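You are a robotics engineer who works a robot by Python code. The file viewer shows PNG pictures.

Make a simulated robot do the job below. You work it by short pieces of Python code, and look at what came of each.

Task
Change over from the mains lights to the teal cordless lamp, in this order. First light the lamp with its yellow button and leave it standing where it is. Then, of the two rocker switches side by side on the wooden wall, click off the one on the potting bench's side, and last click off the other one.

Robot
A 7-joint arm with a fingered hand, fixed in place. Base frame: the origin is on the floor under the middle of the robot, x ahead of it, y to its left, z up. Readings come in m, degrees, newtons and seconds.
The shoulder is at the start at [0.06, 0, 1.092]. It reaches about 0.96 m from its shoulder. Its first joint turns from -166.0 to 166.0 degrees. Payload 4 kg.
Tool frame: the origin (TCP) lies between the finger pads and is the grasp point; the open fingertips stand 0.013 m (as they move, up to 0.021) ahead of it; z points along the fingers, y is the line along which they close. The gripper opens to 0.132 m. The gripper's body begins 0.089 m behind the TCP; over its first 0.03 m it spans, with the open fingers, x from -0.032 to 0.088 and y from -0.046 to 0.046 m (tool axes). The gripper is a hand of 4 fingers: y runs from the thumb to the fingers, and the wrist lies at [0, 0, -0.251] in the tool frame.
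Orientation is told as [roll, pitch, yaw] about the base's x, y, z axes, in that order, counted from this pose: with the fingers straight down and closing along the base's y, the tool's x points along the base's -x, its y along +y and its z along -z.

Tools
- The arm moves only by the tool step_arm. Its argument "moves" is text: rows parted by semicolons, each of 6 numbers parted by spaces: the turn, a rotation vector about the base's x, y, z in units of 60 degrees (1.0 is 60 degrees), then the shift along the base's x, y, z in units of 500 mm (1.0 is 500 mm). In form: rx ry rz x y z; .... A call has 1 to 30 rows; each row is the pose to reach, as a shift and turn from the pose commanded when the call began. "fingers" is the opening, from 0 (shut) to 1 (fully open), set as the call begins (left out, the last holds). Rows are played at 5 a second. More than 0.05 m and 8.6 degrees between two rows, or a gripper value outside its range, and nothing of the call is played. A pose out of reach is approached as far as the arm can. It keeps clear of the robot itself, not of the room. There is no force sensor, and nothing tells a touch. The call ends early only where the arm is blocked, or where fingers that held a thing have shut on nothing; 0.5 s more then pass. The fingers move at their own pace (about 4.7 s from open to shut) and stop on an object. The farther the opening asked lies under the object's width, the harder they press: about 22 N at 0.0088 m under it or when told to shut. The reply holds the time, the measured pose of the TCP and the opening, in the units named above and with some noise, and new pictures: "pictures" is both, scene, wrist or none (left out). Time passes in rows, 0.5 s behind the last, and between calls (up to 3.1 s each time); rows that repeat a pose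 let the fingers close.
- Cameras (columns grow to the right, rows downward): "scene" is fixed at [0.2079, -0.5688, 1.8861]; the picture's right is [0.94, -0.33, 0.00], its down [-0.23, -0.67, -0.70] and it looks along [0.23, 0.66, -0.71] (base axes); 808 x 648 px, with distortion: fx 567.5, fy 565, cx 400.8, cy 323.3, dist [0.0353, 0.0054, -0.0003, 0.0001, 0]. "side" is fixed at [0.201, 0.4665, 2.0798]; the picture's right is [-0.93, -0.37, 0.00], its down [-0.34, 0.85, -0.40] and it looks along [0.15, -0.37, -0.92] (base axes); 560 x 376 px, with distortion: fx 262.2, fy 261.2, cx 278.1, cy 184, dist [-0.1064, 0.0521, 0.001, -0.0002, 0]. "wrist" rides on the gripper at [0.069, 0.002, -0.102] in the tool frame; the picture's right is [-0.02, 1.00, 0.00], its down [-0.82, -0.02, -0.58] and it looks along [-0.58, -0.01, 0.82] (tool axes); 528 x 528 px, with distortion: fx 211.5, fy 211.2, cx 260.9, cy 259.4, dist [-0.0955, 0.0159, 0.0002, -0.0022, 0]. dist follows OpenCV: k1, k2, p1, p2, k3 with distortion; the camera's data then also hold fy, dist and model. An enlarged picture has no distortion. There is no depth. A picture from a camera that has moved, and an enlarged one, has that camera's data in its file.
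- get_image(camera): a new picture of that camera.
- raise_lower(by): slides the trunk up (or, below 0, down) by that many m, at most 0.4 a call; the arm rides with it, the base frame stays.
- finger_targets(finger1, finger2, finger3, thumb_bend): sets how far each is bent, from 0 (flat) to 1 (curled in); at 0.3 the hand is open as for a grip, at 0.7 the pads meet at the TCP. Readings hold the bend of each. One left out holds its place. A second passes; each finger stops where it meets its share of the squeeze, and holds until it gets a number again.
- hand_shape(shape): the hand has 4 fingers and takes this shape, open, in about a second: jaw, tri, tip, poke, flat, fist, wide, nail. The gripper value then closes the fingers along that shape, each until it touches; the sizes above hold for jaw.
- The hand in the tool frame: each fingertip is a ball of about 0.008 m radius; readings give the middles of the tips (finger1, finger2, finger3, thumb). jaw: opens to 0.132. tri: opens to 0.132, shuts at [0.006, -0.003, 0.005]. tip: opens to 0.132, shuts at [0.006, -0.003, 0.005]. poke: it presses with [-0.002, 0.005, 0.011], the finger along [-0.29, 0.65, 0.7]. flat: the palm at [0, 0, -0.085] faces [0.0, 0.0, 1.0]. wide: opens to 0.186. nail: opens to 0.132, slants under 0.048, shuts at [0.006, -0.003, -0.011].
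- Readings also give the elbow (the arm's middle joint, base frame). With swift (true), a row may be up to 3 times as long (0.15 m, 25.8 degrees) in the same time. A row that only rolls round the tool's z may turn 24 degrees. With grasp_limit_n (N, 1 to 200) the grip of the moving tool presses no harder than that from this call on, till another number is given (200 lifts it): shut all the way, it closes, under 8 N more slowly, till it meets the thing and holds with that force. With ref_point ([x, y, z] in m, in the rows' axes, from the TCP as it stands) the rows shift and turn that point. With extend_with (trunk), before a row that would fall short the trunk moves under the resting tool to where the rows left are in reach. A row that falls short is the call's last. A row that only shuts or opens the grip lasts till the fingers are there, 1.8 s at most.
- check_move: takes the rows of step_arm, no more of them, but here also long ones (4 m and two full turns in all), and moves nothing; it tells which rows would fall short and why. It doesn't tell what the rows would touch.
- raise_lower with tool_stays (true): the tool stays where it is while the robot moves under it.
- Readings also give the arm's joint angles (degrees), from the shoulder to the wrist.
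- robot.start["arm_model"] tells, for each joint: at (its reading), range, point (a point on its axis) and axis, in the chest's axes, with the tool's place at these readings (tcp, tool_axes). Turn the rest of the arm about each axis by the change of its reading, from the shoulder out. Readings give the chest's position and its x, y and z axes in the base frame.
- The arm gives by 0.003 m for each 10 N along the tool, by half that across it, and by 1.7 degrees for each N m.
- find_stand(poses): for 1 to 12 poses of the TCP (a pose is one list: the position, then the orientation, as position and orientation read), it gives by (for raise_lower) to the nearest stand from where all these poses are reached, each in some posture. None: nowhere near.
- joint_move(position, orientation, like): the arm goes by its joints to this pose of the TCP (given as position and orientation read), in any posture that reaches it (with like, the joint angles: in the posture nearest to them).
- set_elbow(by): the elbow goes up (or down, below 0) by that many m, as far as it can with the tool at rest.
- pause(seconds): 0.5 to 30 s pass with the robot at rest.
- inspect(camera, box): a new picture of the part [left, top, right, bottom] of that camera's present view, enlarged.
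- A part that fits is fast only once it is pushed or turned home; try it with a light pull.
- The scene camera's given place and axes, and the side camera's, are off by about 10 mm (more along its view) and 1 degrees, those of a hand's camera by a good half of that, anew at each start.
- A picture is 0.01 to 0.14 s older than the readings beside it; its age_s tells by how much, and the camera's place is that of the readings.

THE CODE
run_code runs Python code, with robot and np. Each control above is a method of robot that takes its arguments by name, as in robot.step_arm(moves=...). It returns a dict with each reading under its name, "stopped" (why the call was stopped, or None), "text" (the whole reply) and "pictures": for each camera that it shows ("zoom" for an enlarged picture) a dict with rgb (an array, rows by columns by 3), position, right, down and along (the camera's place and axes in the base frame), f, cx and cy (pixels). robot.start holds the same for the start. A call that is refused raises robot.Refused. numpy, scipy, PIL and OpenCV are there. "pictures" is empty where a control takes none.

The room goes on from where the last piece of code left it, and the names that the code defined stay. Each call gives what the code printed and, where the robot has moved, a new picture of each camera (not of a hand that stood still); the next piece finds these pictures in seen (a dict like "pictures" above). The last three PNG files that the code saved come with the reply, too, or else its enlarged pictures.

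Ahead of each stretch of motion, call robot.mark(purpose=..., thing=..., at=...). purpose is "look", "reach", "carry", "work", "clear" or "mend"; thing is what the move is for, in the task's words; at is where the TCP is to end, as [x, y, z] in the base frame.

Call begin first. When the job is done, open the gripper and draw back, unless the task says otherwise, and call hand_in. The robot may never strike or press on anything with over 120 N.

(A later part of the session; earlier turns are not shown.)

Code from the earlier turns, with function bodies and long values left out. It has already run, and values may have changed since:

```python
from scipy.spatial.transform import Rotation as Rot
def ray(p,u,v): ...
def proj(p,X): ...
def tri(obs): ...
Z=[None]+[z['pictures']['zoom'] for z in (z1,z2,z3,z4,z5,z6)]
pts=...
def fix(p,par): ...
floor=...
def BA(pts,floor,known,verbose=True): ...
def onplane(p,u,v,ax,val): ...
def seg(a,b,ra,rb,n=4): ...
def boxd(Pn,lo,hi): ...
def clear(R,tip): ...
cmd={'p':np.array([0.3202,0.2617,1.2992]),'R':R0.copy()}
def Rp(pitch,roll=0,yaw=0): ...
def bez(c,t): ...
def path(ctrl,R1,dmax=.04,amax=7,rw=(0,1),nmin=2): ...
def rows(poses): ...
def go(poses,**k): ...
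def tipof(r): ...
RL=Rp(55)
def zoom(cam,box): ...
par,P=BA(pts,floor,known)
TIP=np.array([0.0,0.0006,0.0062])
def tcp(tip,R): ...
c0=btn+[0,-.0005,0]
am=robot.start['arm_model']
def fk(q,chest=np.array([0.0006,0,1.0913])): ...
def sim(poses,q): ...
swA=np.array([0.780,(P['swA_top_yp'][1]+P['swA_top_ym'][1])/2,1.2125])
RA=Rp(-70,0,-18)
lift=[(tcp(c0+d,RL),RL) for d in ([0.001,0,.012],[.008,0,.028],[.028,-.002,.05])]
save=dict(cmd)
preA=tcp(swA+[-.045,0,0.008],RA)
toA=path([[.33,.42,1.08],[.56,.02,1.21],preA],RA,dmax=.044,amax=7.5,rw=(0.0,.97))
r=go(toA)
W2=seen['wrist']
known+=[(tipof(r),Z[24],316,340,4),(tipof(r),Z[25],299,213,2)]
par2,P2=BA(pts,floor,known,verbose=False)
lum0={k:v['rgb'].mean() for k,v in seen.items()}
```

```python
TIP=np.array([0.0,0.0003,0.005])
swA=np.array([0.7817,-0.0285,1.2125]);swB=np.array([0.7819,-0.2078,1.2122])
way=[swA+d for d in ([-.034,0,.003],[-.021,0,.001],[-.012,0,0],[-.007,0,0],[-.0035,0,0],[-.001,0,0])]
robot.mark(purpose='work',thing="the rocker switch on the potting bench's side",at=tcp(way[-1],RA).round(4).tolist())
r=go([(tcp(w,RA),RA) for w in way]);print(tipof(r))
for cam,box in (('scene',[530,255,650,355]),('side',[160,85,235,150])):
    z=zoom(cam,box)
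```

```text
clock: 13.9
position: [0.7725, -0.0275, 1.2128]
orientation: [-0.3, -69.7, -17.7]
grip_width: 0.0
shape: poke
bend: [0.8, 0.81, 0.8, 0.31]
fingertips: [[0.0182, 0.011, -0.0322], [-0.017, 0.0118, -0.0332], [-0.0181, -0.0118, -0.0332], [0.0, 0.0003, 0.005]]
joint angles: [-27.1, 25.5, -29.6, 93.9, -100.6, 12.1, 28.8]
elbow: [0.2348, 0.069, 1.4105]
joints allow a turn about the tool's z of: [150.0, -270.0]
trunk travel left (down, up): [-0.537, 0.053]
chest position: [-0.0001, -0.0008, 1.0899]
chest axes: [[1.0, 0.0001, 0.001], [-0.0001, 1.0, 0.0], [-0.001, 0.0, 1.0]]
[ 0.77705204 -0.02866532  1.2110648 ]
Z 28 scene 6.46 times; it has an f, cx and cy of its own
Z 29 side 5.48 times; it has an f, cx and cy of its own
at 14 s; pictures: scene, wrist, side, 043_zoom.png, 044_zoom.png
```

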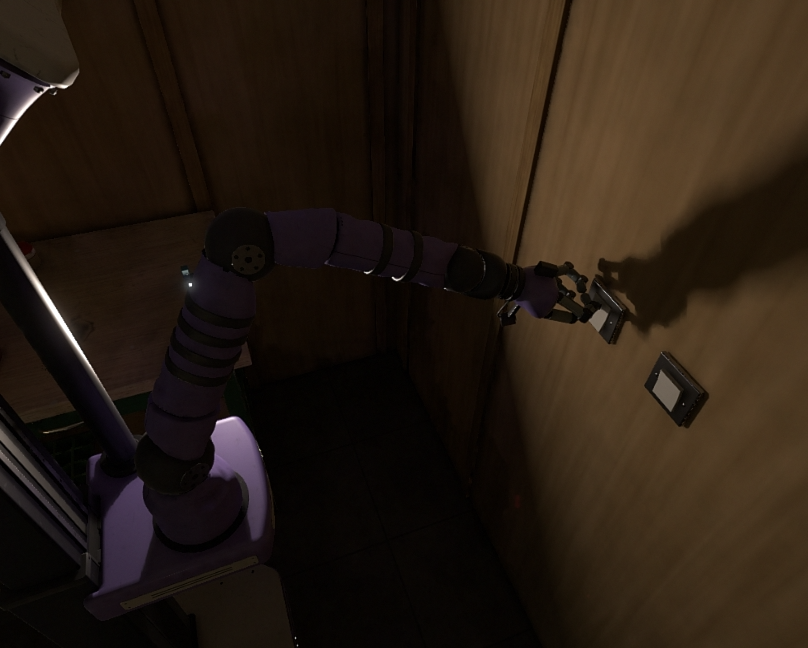

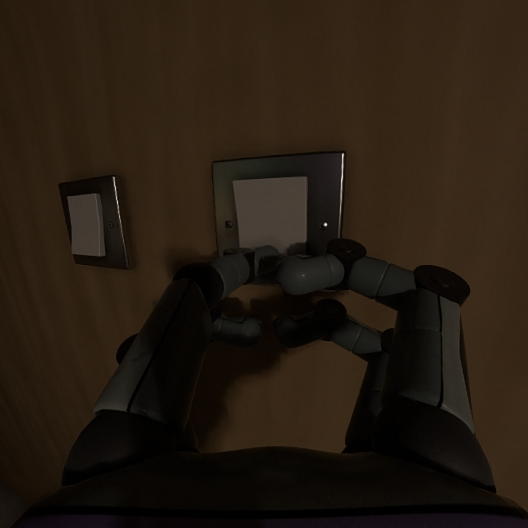

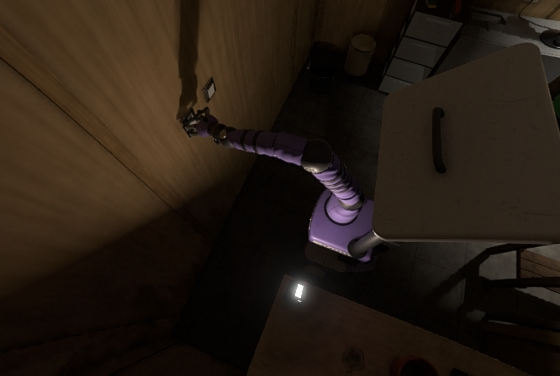

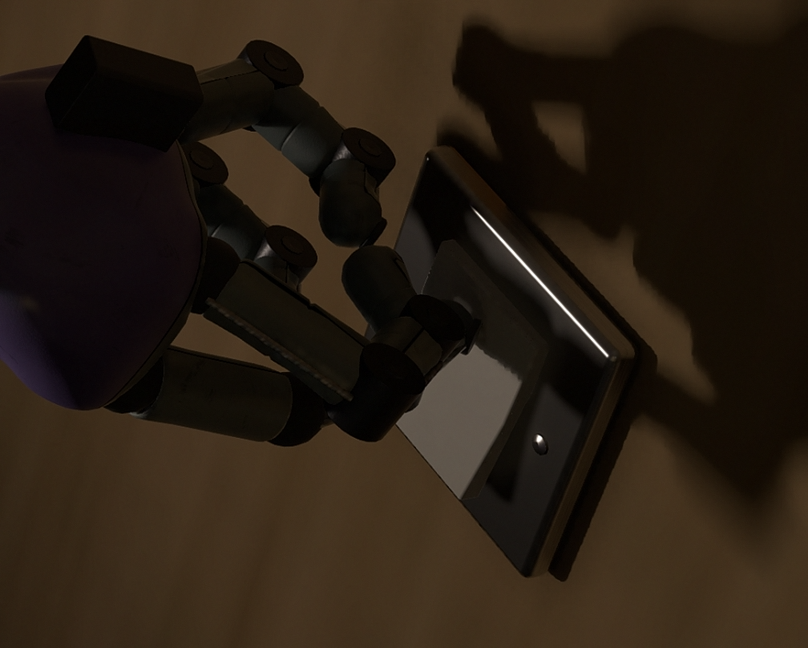

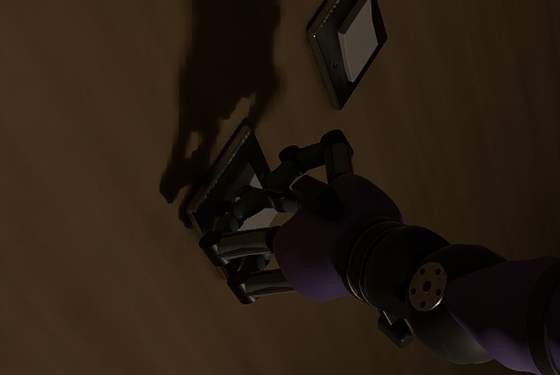

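```python
for RB in (Rp(-70,0,-18),Rp(-70,0,-22),Rp(-66,0,-20)):
    preB=tcp(swB+[-.028,0,0.001],RB)
    toB=path([tcp(swA+[-.07,0,0],RA),tcp(swB+[-.075,0.005,0.002],RB),preB],RB,dmax=.035)
    for (p,R),q in zip(toB,sim(toB,r['joint angles'])): print((p+R@TIP).round(3),q.round(0))
    print(robot.check_move(moves=rows(toB+[(tcp(swB,RB),RB)]))['text'])
```

```text
[ 0.769 -0.03   1.213] [ -27.   24.  -29.   96. -105.   13.   33.]
[ 0.749 -0.044  1.213] [ -25.   20.  -27.  101. -114.   14.   39.]
[ 0.734 -0.07   1.213] [ -20.   18.  -23.  104. -124.   14.   46.]
[ 0.726 -0.099  1.213] [ -13.   16.  -19.  105. -134.   13.   54.]
[ 0.723 -0.129  1.213] [  -4.   16.  -13.  106. -144.   12.   61.]
[ 0.725 -0.159  1.213] [   6.   16.   -6.  104. -153.   11.   67.]
[ 0.733 -0.188  1.214] [  15.   18.    0.  101. -160.   10.   72.]
[ 0.745 -0.204  1.213] [  18.   20.    3.   98. -163.    9.   73.]
[ 0.754 -0.208  1.213] [  18.   22.    2.   96. -162.    8.   73.]
every row is in reach
fingertips at the last pose, as now bent (base frame): [[0.746, -0.185, 1.208], [0.757, -0.189, 1.241], [0.751, -0.21, 1.241], [0.782, -0.209, 1.211]]
[ 0.769 -0.03   1.213] [ -27.   24.  -29.   96. -105.   13.   32.]
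[ 0.749 -0.044  1.213] [ -26.   21.  -27.  100. -112.   15.   38.]
[ 0.734 -0.07   1.213] [ -22.   18.  -25.  104. -120.   15.   44.]
[ 0.726 -0.099  1.213] [ -16.   17.  -23.  105. -128.   14.   50.]
[ 0.723 -0.129  1.213] [ -10.   16.  -19.  105. -135.   13.   55.]
[ 0.725 -0.159  1.213] [  -3.   17.  -15.  104. -142.   12.   60.]
[ 0.733 -0.188  1.214] [   4.   19.  -11.  101. -148.   10.   64.]
[ 0.745 -0.204  1.213] [   6.   21.  -10.   98. -149.    9.   65.]
[ 0.754 -0.208  1.213] [   6.   22.  -11.   95. -148.    8.   64.]
every row is in reach
fingertips at the last pose, as now bent (base frame): [[0.747, -0.183, 1.208], [0.759, -0.187, 1.241], [0.751, -0.208, 1.241], [0.782, -0.209, 1.211]]
[ 0.769 -0.03   1.213] [ -27.   24.  -29.   96. -104.   13.   32.]
[ 0.749 -0.044  1.213] [ -26.   21.  -28.  100. -110.   14.   36.]
[ 0.734 -0.07   1.213] [ -22.   18.  -27.  103. -116.   13.   40.]
[ 0.726 -0.099  1.213] [ -17.   17.  -24.  104. -123.   11.   45.]
[ 0.723 -0.129  1.213] [ -10.   16.  -20.  104. -130.    9.   49.]
[ 0.725 -0.159  1.213] [  -2.   17.  -15.  102. -136.    7.   53.]
[ 0.733 -0.188  1.214] [   5.   19.  -11.   98. -139.    4.   54.]
[ 0.745 -0.204  1.213] [   6.   21.  -11.   95. -139.    2.   54.]
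[ 0.754 -0.208  1.213] [   5.   23.  -14.   92. -139.    0.   54.]
every row is in reach
fingertips at the last pose, as now bent (base frame): [[0.746, -0.184, 1.21], [0.76, -0.189, 1.243], [0.753, -0.209, 1.243], [0.782, -0.209, 1.211]]
at 14 s; pictures: scene, wrist, side
```

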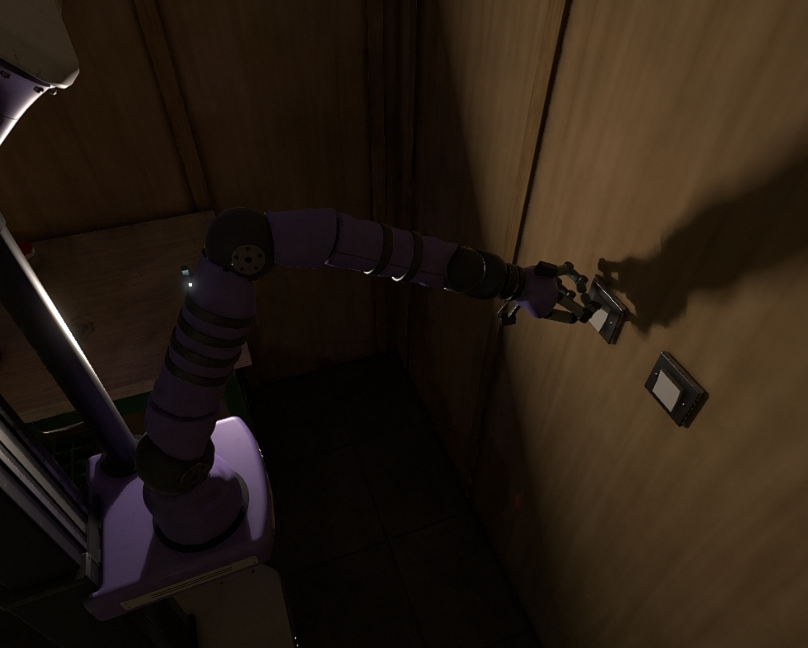

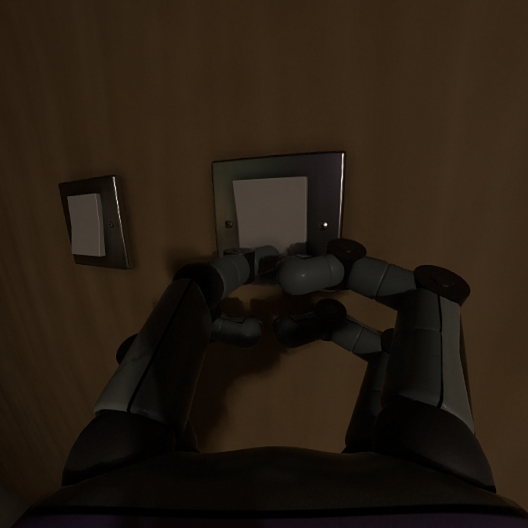

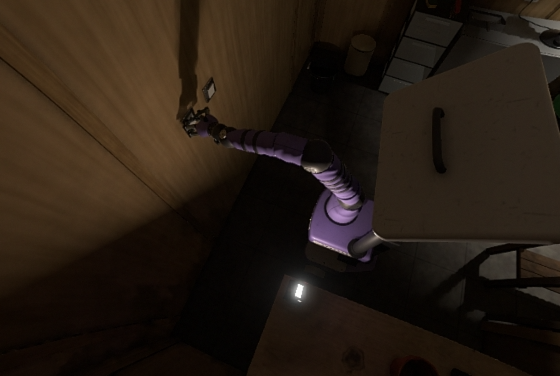

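```python
RB=Rp(-72,0,-23)
preB=tcp(swB+[-.028,0,0.001],RB)
toB=path([tcp(swA+[-.07,0,0],RA),tcp(swB+[-.075,0.005,0.002],RB),preB],RB,dmax=.035)
robot.mark(purpose='reach',thing="the other rocker switch",at=preB.round(4).tolist())
r=go(toB);print(tipof(r))
for cam,box in (('scene',[560,265,720,435]),('wrist',[160,130,340,310])):
    z=zoom(cam,box);print('tip',proj(fix(z,par2),tipof(r)).round(1),'sw',[proj(fix(z,par2),P2[k]).round(1) for k in P if k.startswith('swB')])
```

```text
clock: 16.1
position: [0.749, -0.2045, 1.2134]
orientation: [-0.6, -71.7, -22.2]
grip_width: 0.0
shape: poke
bend: [0.8, 0.81, 0.8, 0.31]
fingertips: [[0.0182, 0.011, -0.0322], [-0.017, 0.0118, -0.0332], [-0.0181, -0.0118, -0.0332], [0.0, 0.0003, 0.005]]
joint angles: [8.5, 22.3, -6.8, 96.9, -146.5, 12.5, 61.9]
elbow: [0.2314, -0.0287, 1.4197]
joints allow a turn about the tool's z of: [230.0, -250.0]
trunk travel left (down, up): [-0.537, 0.053]
chest position: [0.0002, -0.0003, 1.0928]
chest axes: [[1.0, -0.0001, -0.0003], [0.0001, 1.0, -0.0002], [0.0003, 0.0002, 1.0]]
[ 0.75349131 -0.20606542  1.21182914]
Z 30 scene 3.81 times; it has an f, cx and cy of its own
tip [453.7 467.8] sw [array([483.1, 398.5]), array([556.8, 481.6]), array([452.2, 478.3]), array([521. , 558.1])]
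Z 31 wrist 2.78 times; it has an f, cx and cy of its own
tip [310.2 375.9] sw [array([427.6, 390.2]), array([265.9, 372.3]), array([442.1, 152.9]), array([271.3, 161.3])]
at 16 s; pictures: scene, wrist, side, 051_zoom.png, 052_zoom.png
```

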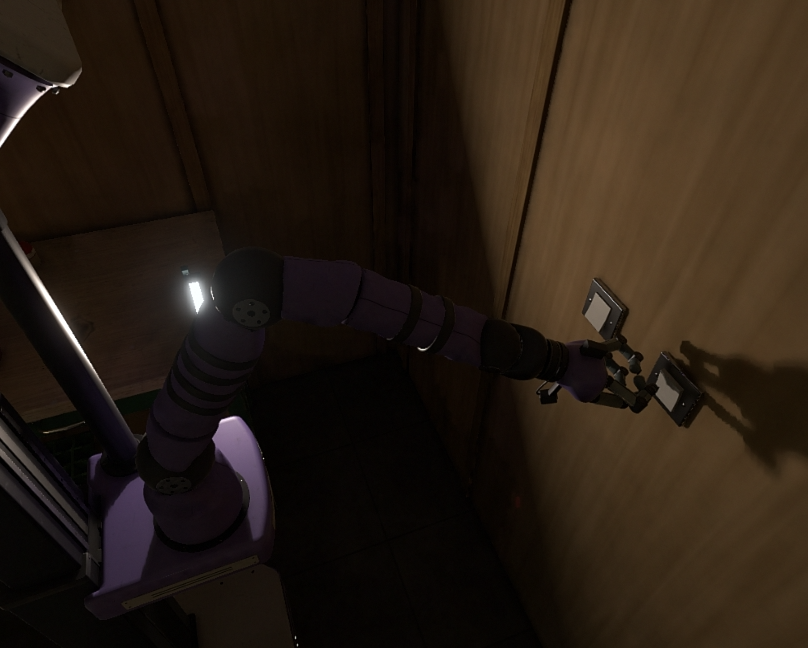

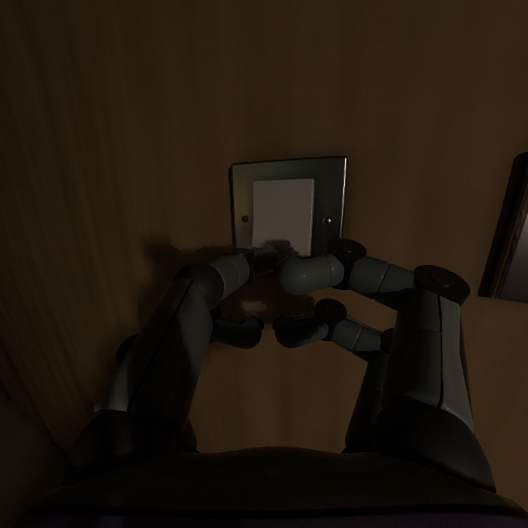

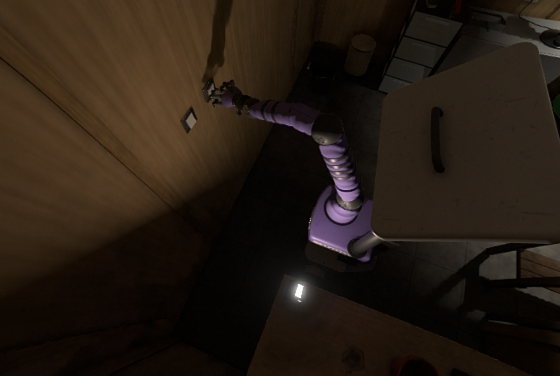

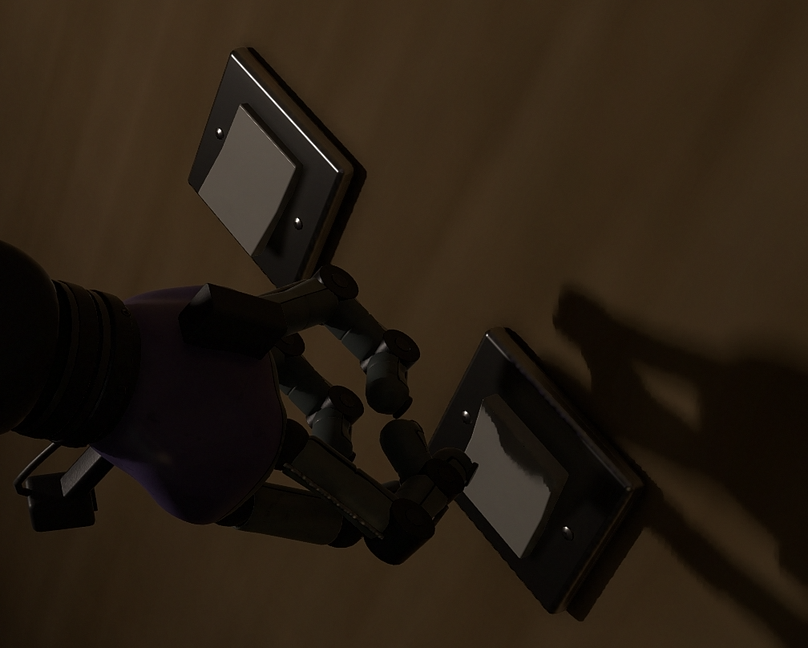

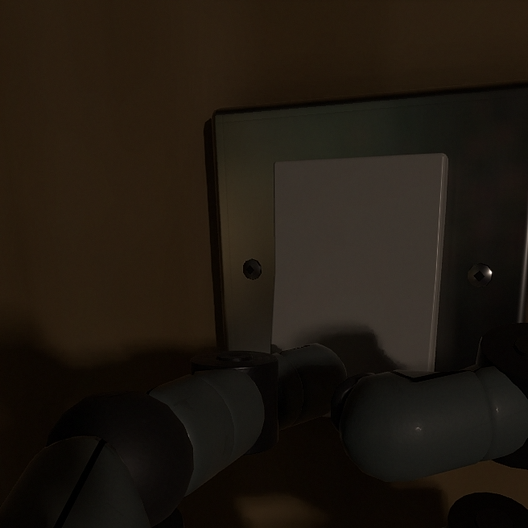

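```python
mid={k:v['rgb'].copy() for k,v in seen.items()}
way=[swB+d for d in ([-.02,0,.001],[-.012,0,0.0005],[-.007,0,0.0005],[-.0035,0,0.0005],[-.001,0,0.0005])]
robot.mark(purpose='work',thing="the other rocker switch",at=tcp(way[-1],RB).round(4).tolist())
r=go([(tcp(w,RB),RB) for w in way]);print(tipof(r))
z=zoom('scene',[560,265,720,435])
```

```text
clock: 17.3
position: [0.7722, -0.2084, 1.2141]
orientation: [-0.7, -71.7, -22.2]
grip_width: 0.0
shape: poke
bend: [0.8, 0.81, 0.8, 0.31]
fingertips: [[0.0182, 0.011, -0.0322], [-0.017, 0.0118, -0.0332], [-0.0181, -0.0118, -0.0332], [0.0, 0.0003, 0.005]]
joint angles: [5.4, 26.1, -10.5, 91.1, -142.1, 10.0, 59.2]
elbow: [0.2542, -0.0254, 1.4076]
joints allow a turn about the tool's z of: [230.0, -260.0]
trunk travel left (down, up): [-0.537, 0.053]
chest position: [-0.0005, 0.001, 1.0919]
chest axes: [[1.0, 0.0, 0.0007], [0.0, 1.0, 0.0], [-0.0007, 0.0, 1.0]]
[ 0.77668838 -0.20997366  1.212529  ]
Z 32 scene 3.81 times; it has an f, cx and cy of its own
at 17 s; pictures: scene, wrist, side, 055_zoom.png
```

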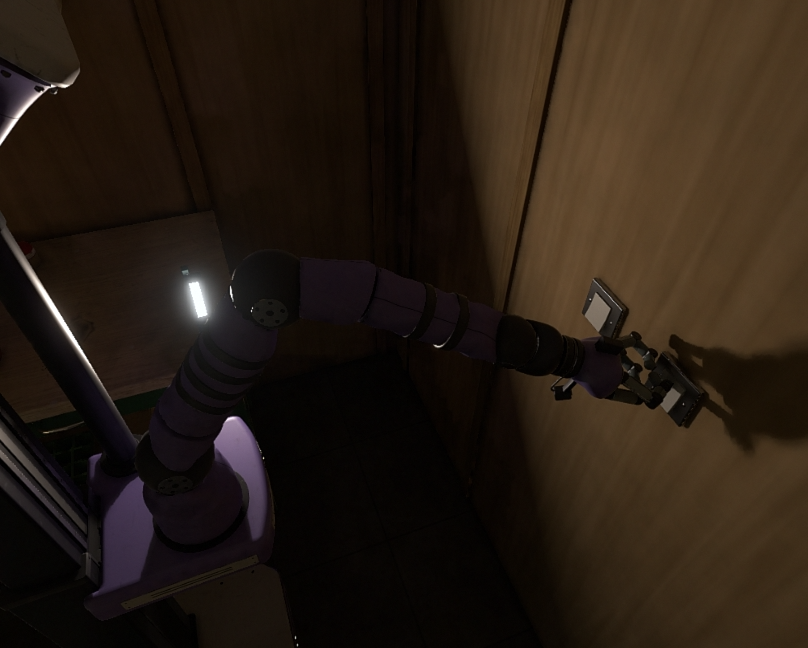

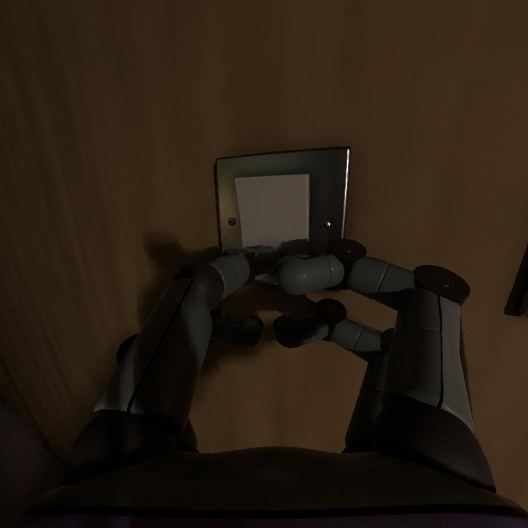

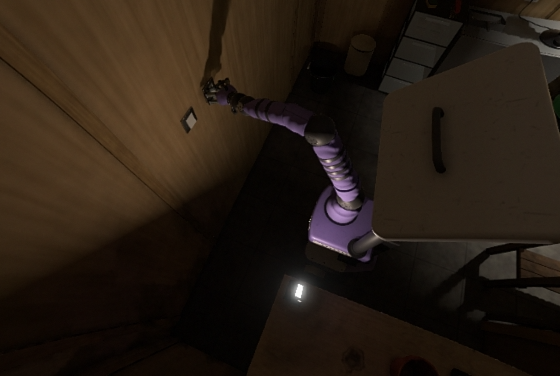

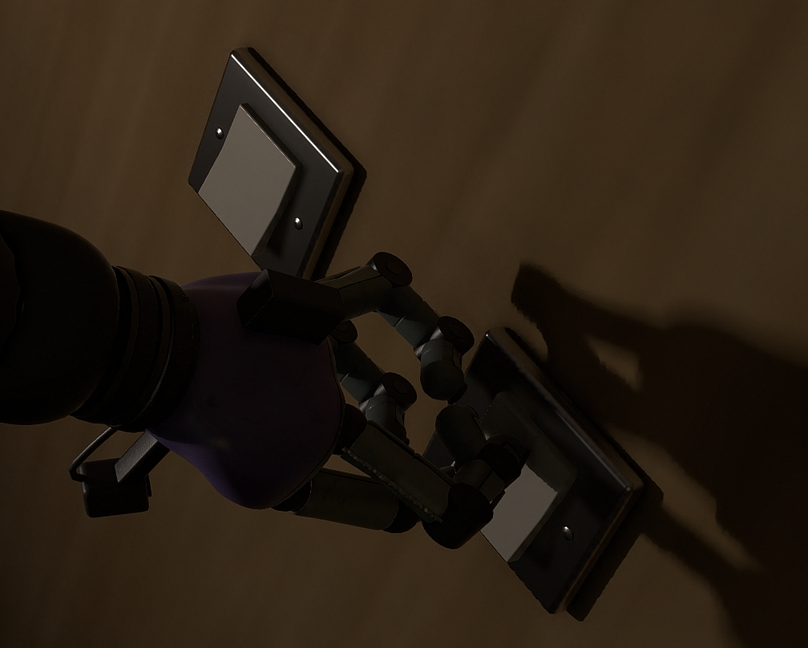

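```python
end=cmd['p']+[-.13,0.02,0.01]
robot.mark(purpose='clear',thing="the other rocker switch",at=end.round(4).tolist())
r=go(path([cmd['p']+[-.07,0,0],end],Rp(-66,0,-25),dmax=.04),fingers=1.0)
z=zoom('scene',[560,265,720,435]);z=zoom('side',[160,70,240,140]);z=zoom('side',[250,262,325,322])
```

```text
clock: 19.3
position: [0.6476, -0.1883, 1.2245]
orientation: [0.1, -65.9, -25.0]
grip_width: 0.0
shape: poke
bend: [0.8, 0.81, 0.8, 0.31]
fingertips: [[0.0182, 0.011, -0.0322], [-0.017, 0.0118, -0.0332], [-0.0181, -0.0118, -0.0332], [0.0, 0.0003, 0.005]]
joint angles: [-14.0, 8.1, -30.2, 111.9, -122.1, 7.7, 39.8]
elbow: [0.1446, 0.0018, 1.4561]
joints allow a turn about the tool's z of: [140.0, -250.0]
trunk travel left (down, up): [-0.537, 0.053]
chest position: [0.0003, 0.0011, 1.0916]
chest axes: [[1.0, -0.0001, -0.0002], [0.0001, 1.0, -0.0001], [0.0002, 0.0001, 1.0]]
Z 33 scene 3.81 times; it has an f, cx and cy of its own
Z 34 side 5.04 times; it has an f, cx and cy of its own
Z 35 side 5.91 times; it has an f, cx and cy of its own
at 19 s; pictures: scene, wrist, side, 058_zoom.png, 059_zoom.png, 060_zoom.png
```

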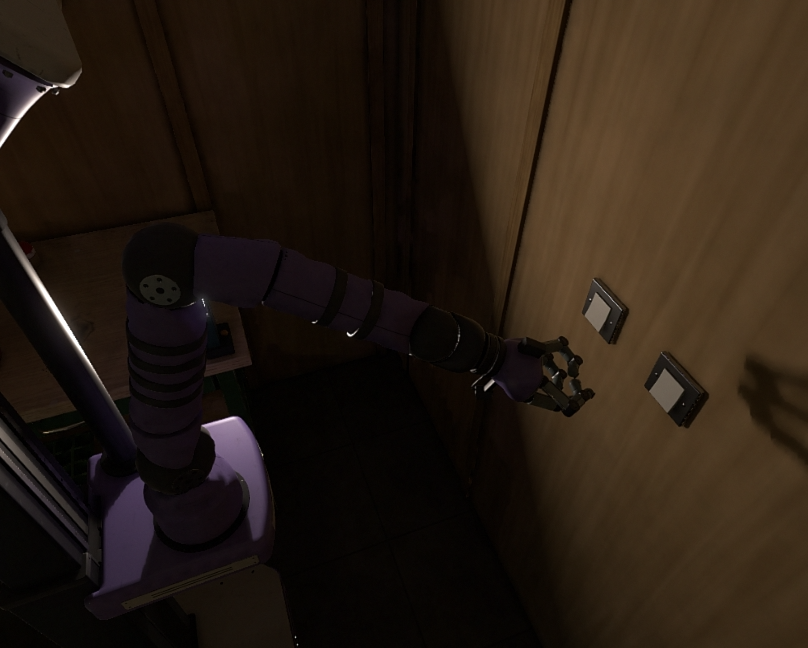

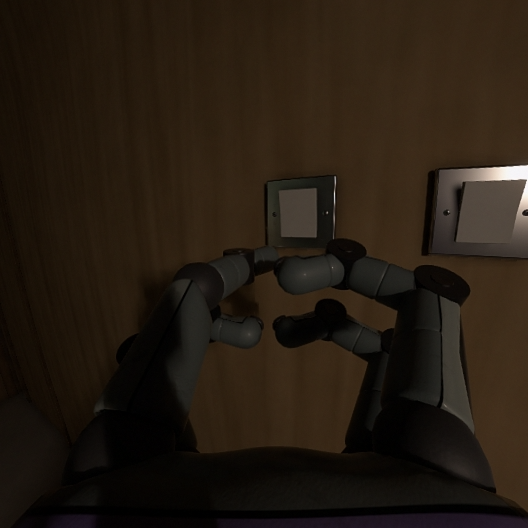

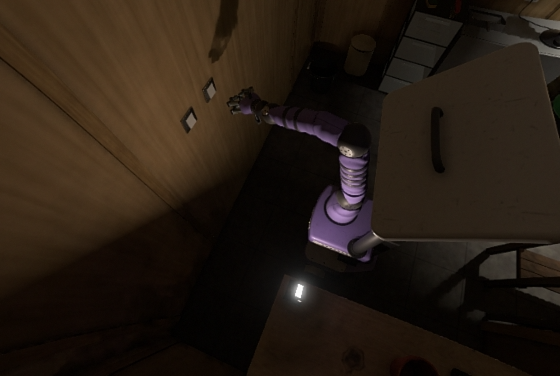

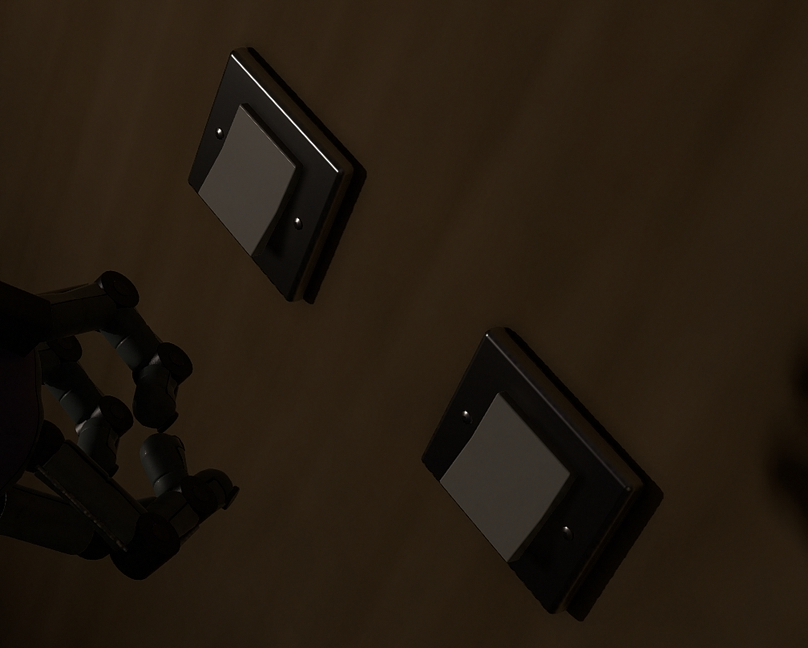

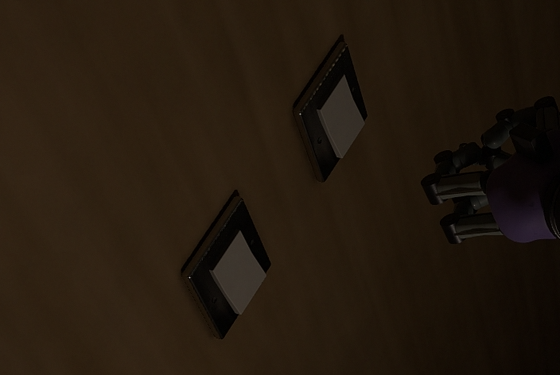

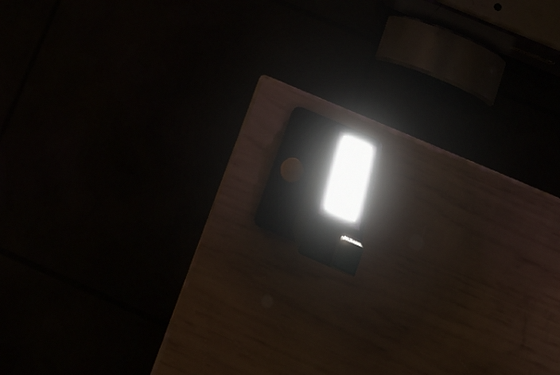

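```python
r=robot.hand_shape(shape='jaw');print(r['text'])
```

```text
clock: 20.2
position: [0.6477, -0.1881, 1.2243]
orientation: [0.0, -65.9, -25.0]
grip_width: 0.1288
shape: jaw
bend: [0.31, 0.31, 0.31, 0.31]
fingertips: [[0.0183, 0.0722, 0.0049], [-0.0182, 0.0718, 0.0047], [-0.0178, -0.0716, 0.0048], [0.0173, -0.072, 0.006]]
joint angles: [-14.0, 8.1, -30.2, 111.9, -122.1, 7.8, 39.8]
elbow: [0.1476, 0.0014, 1.4542]
trunk travel left (down, up): [-0.537, 0.053]
chest position: [0.0002, 0.001, 1.0916]
chest axes: [[1.0, -0.0001, -0.0002], [0.0001, 1.0, 0.0], [0.0002, 0.0, 1.0]]
at 20 s; pictures: scene, wrist, side
```

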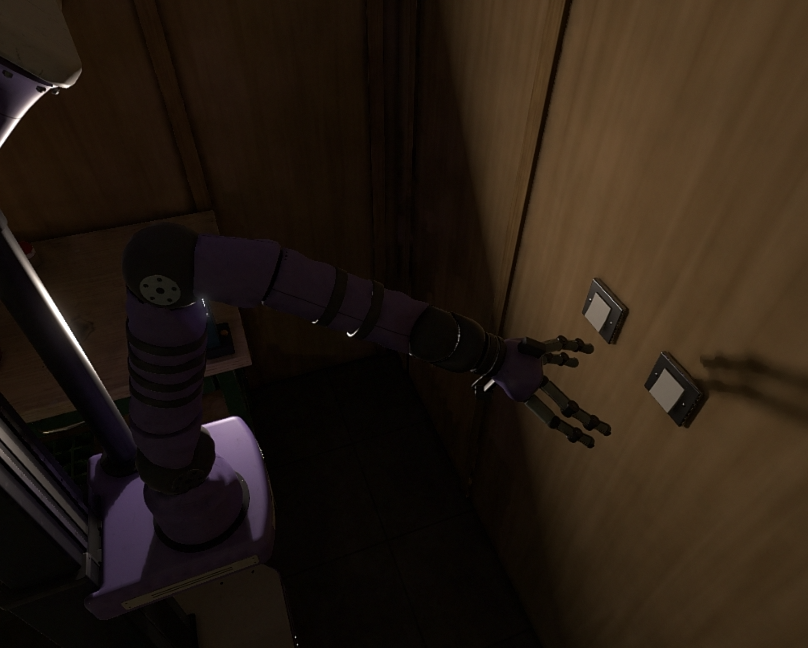

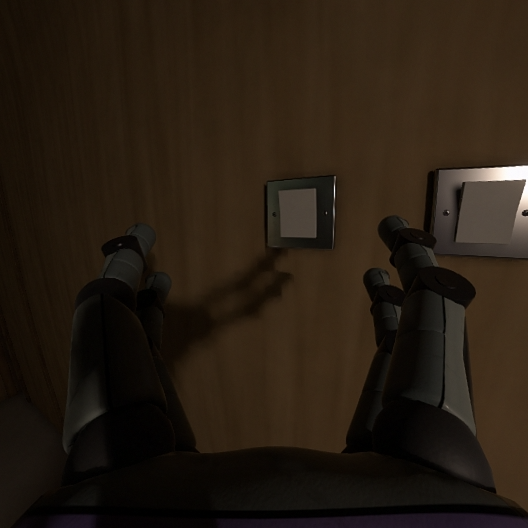

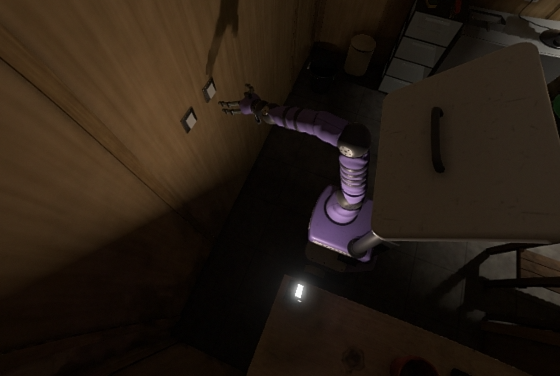

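Request:
hand_in()

```text
Handed in.
```

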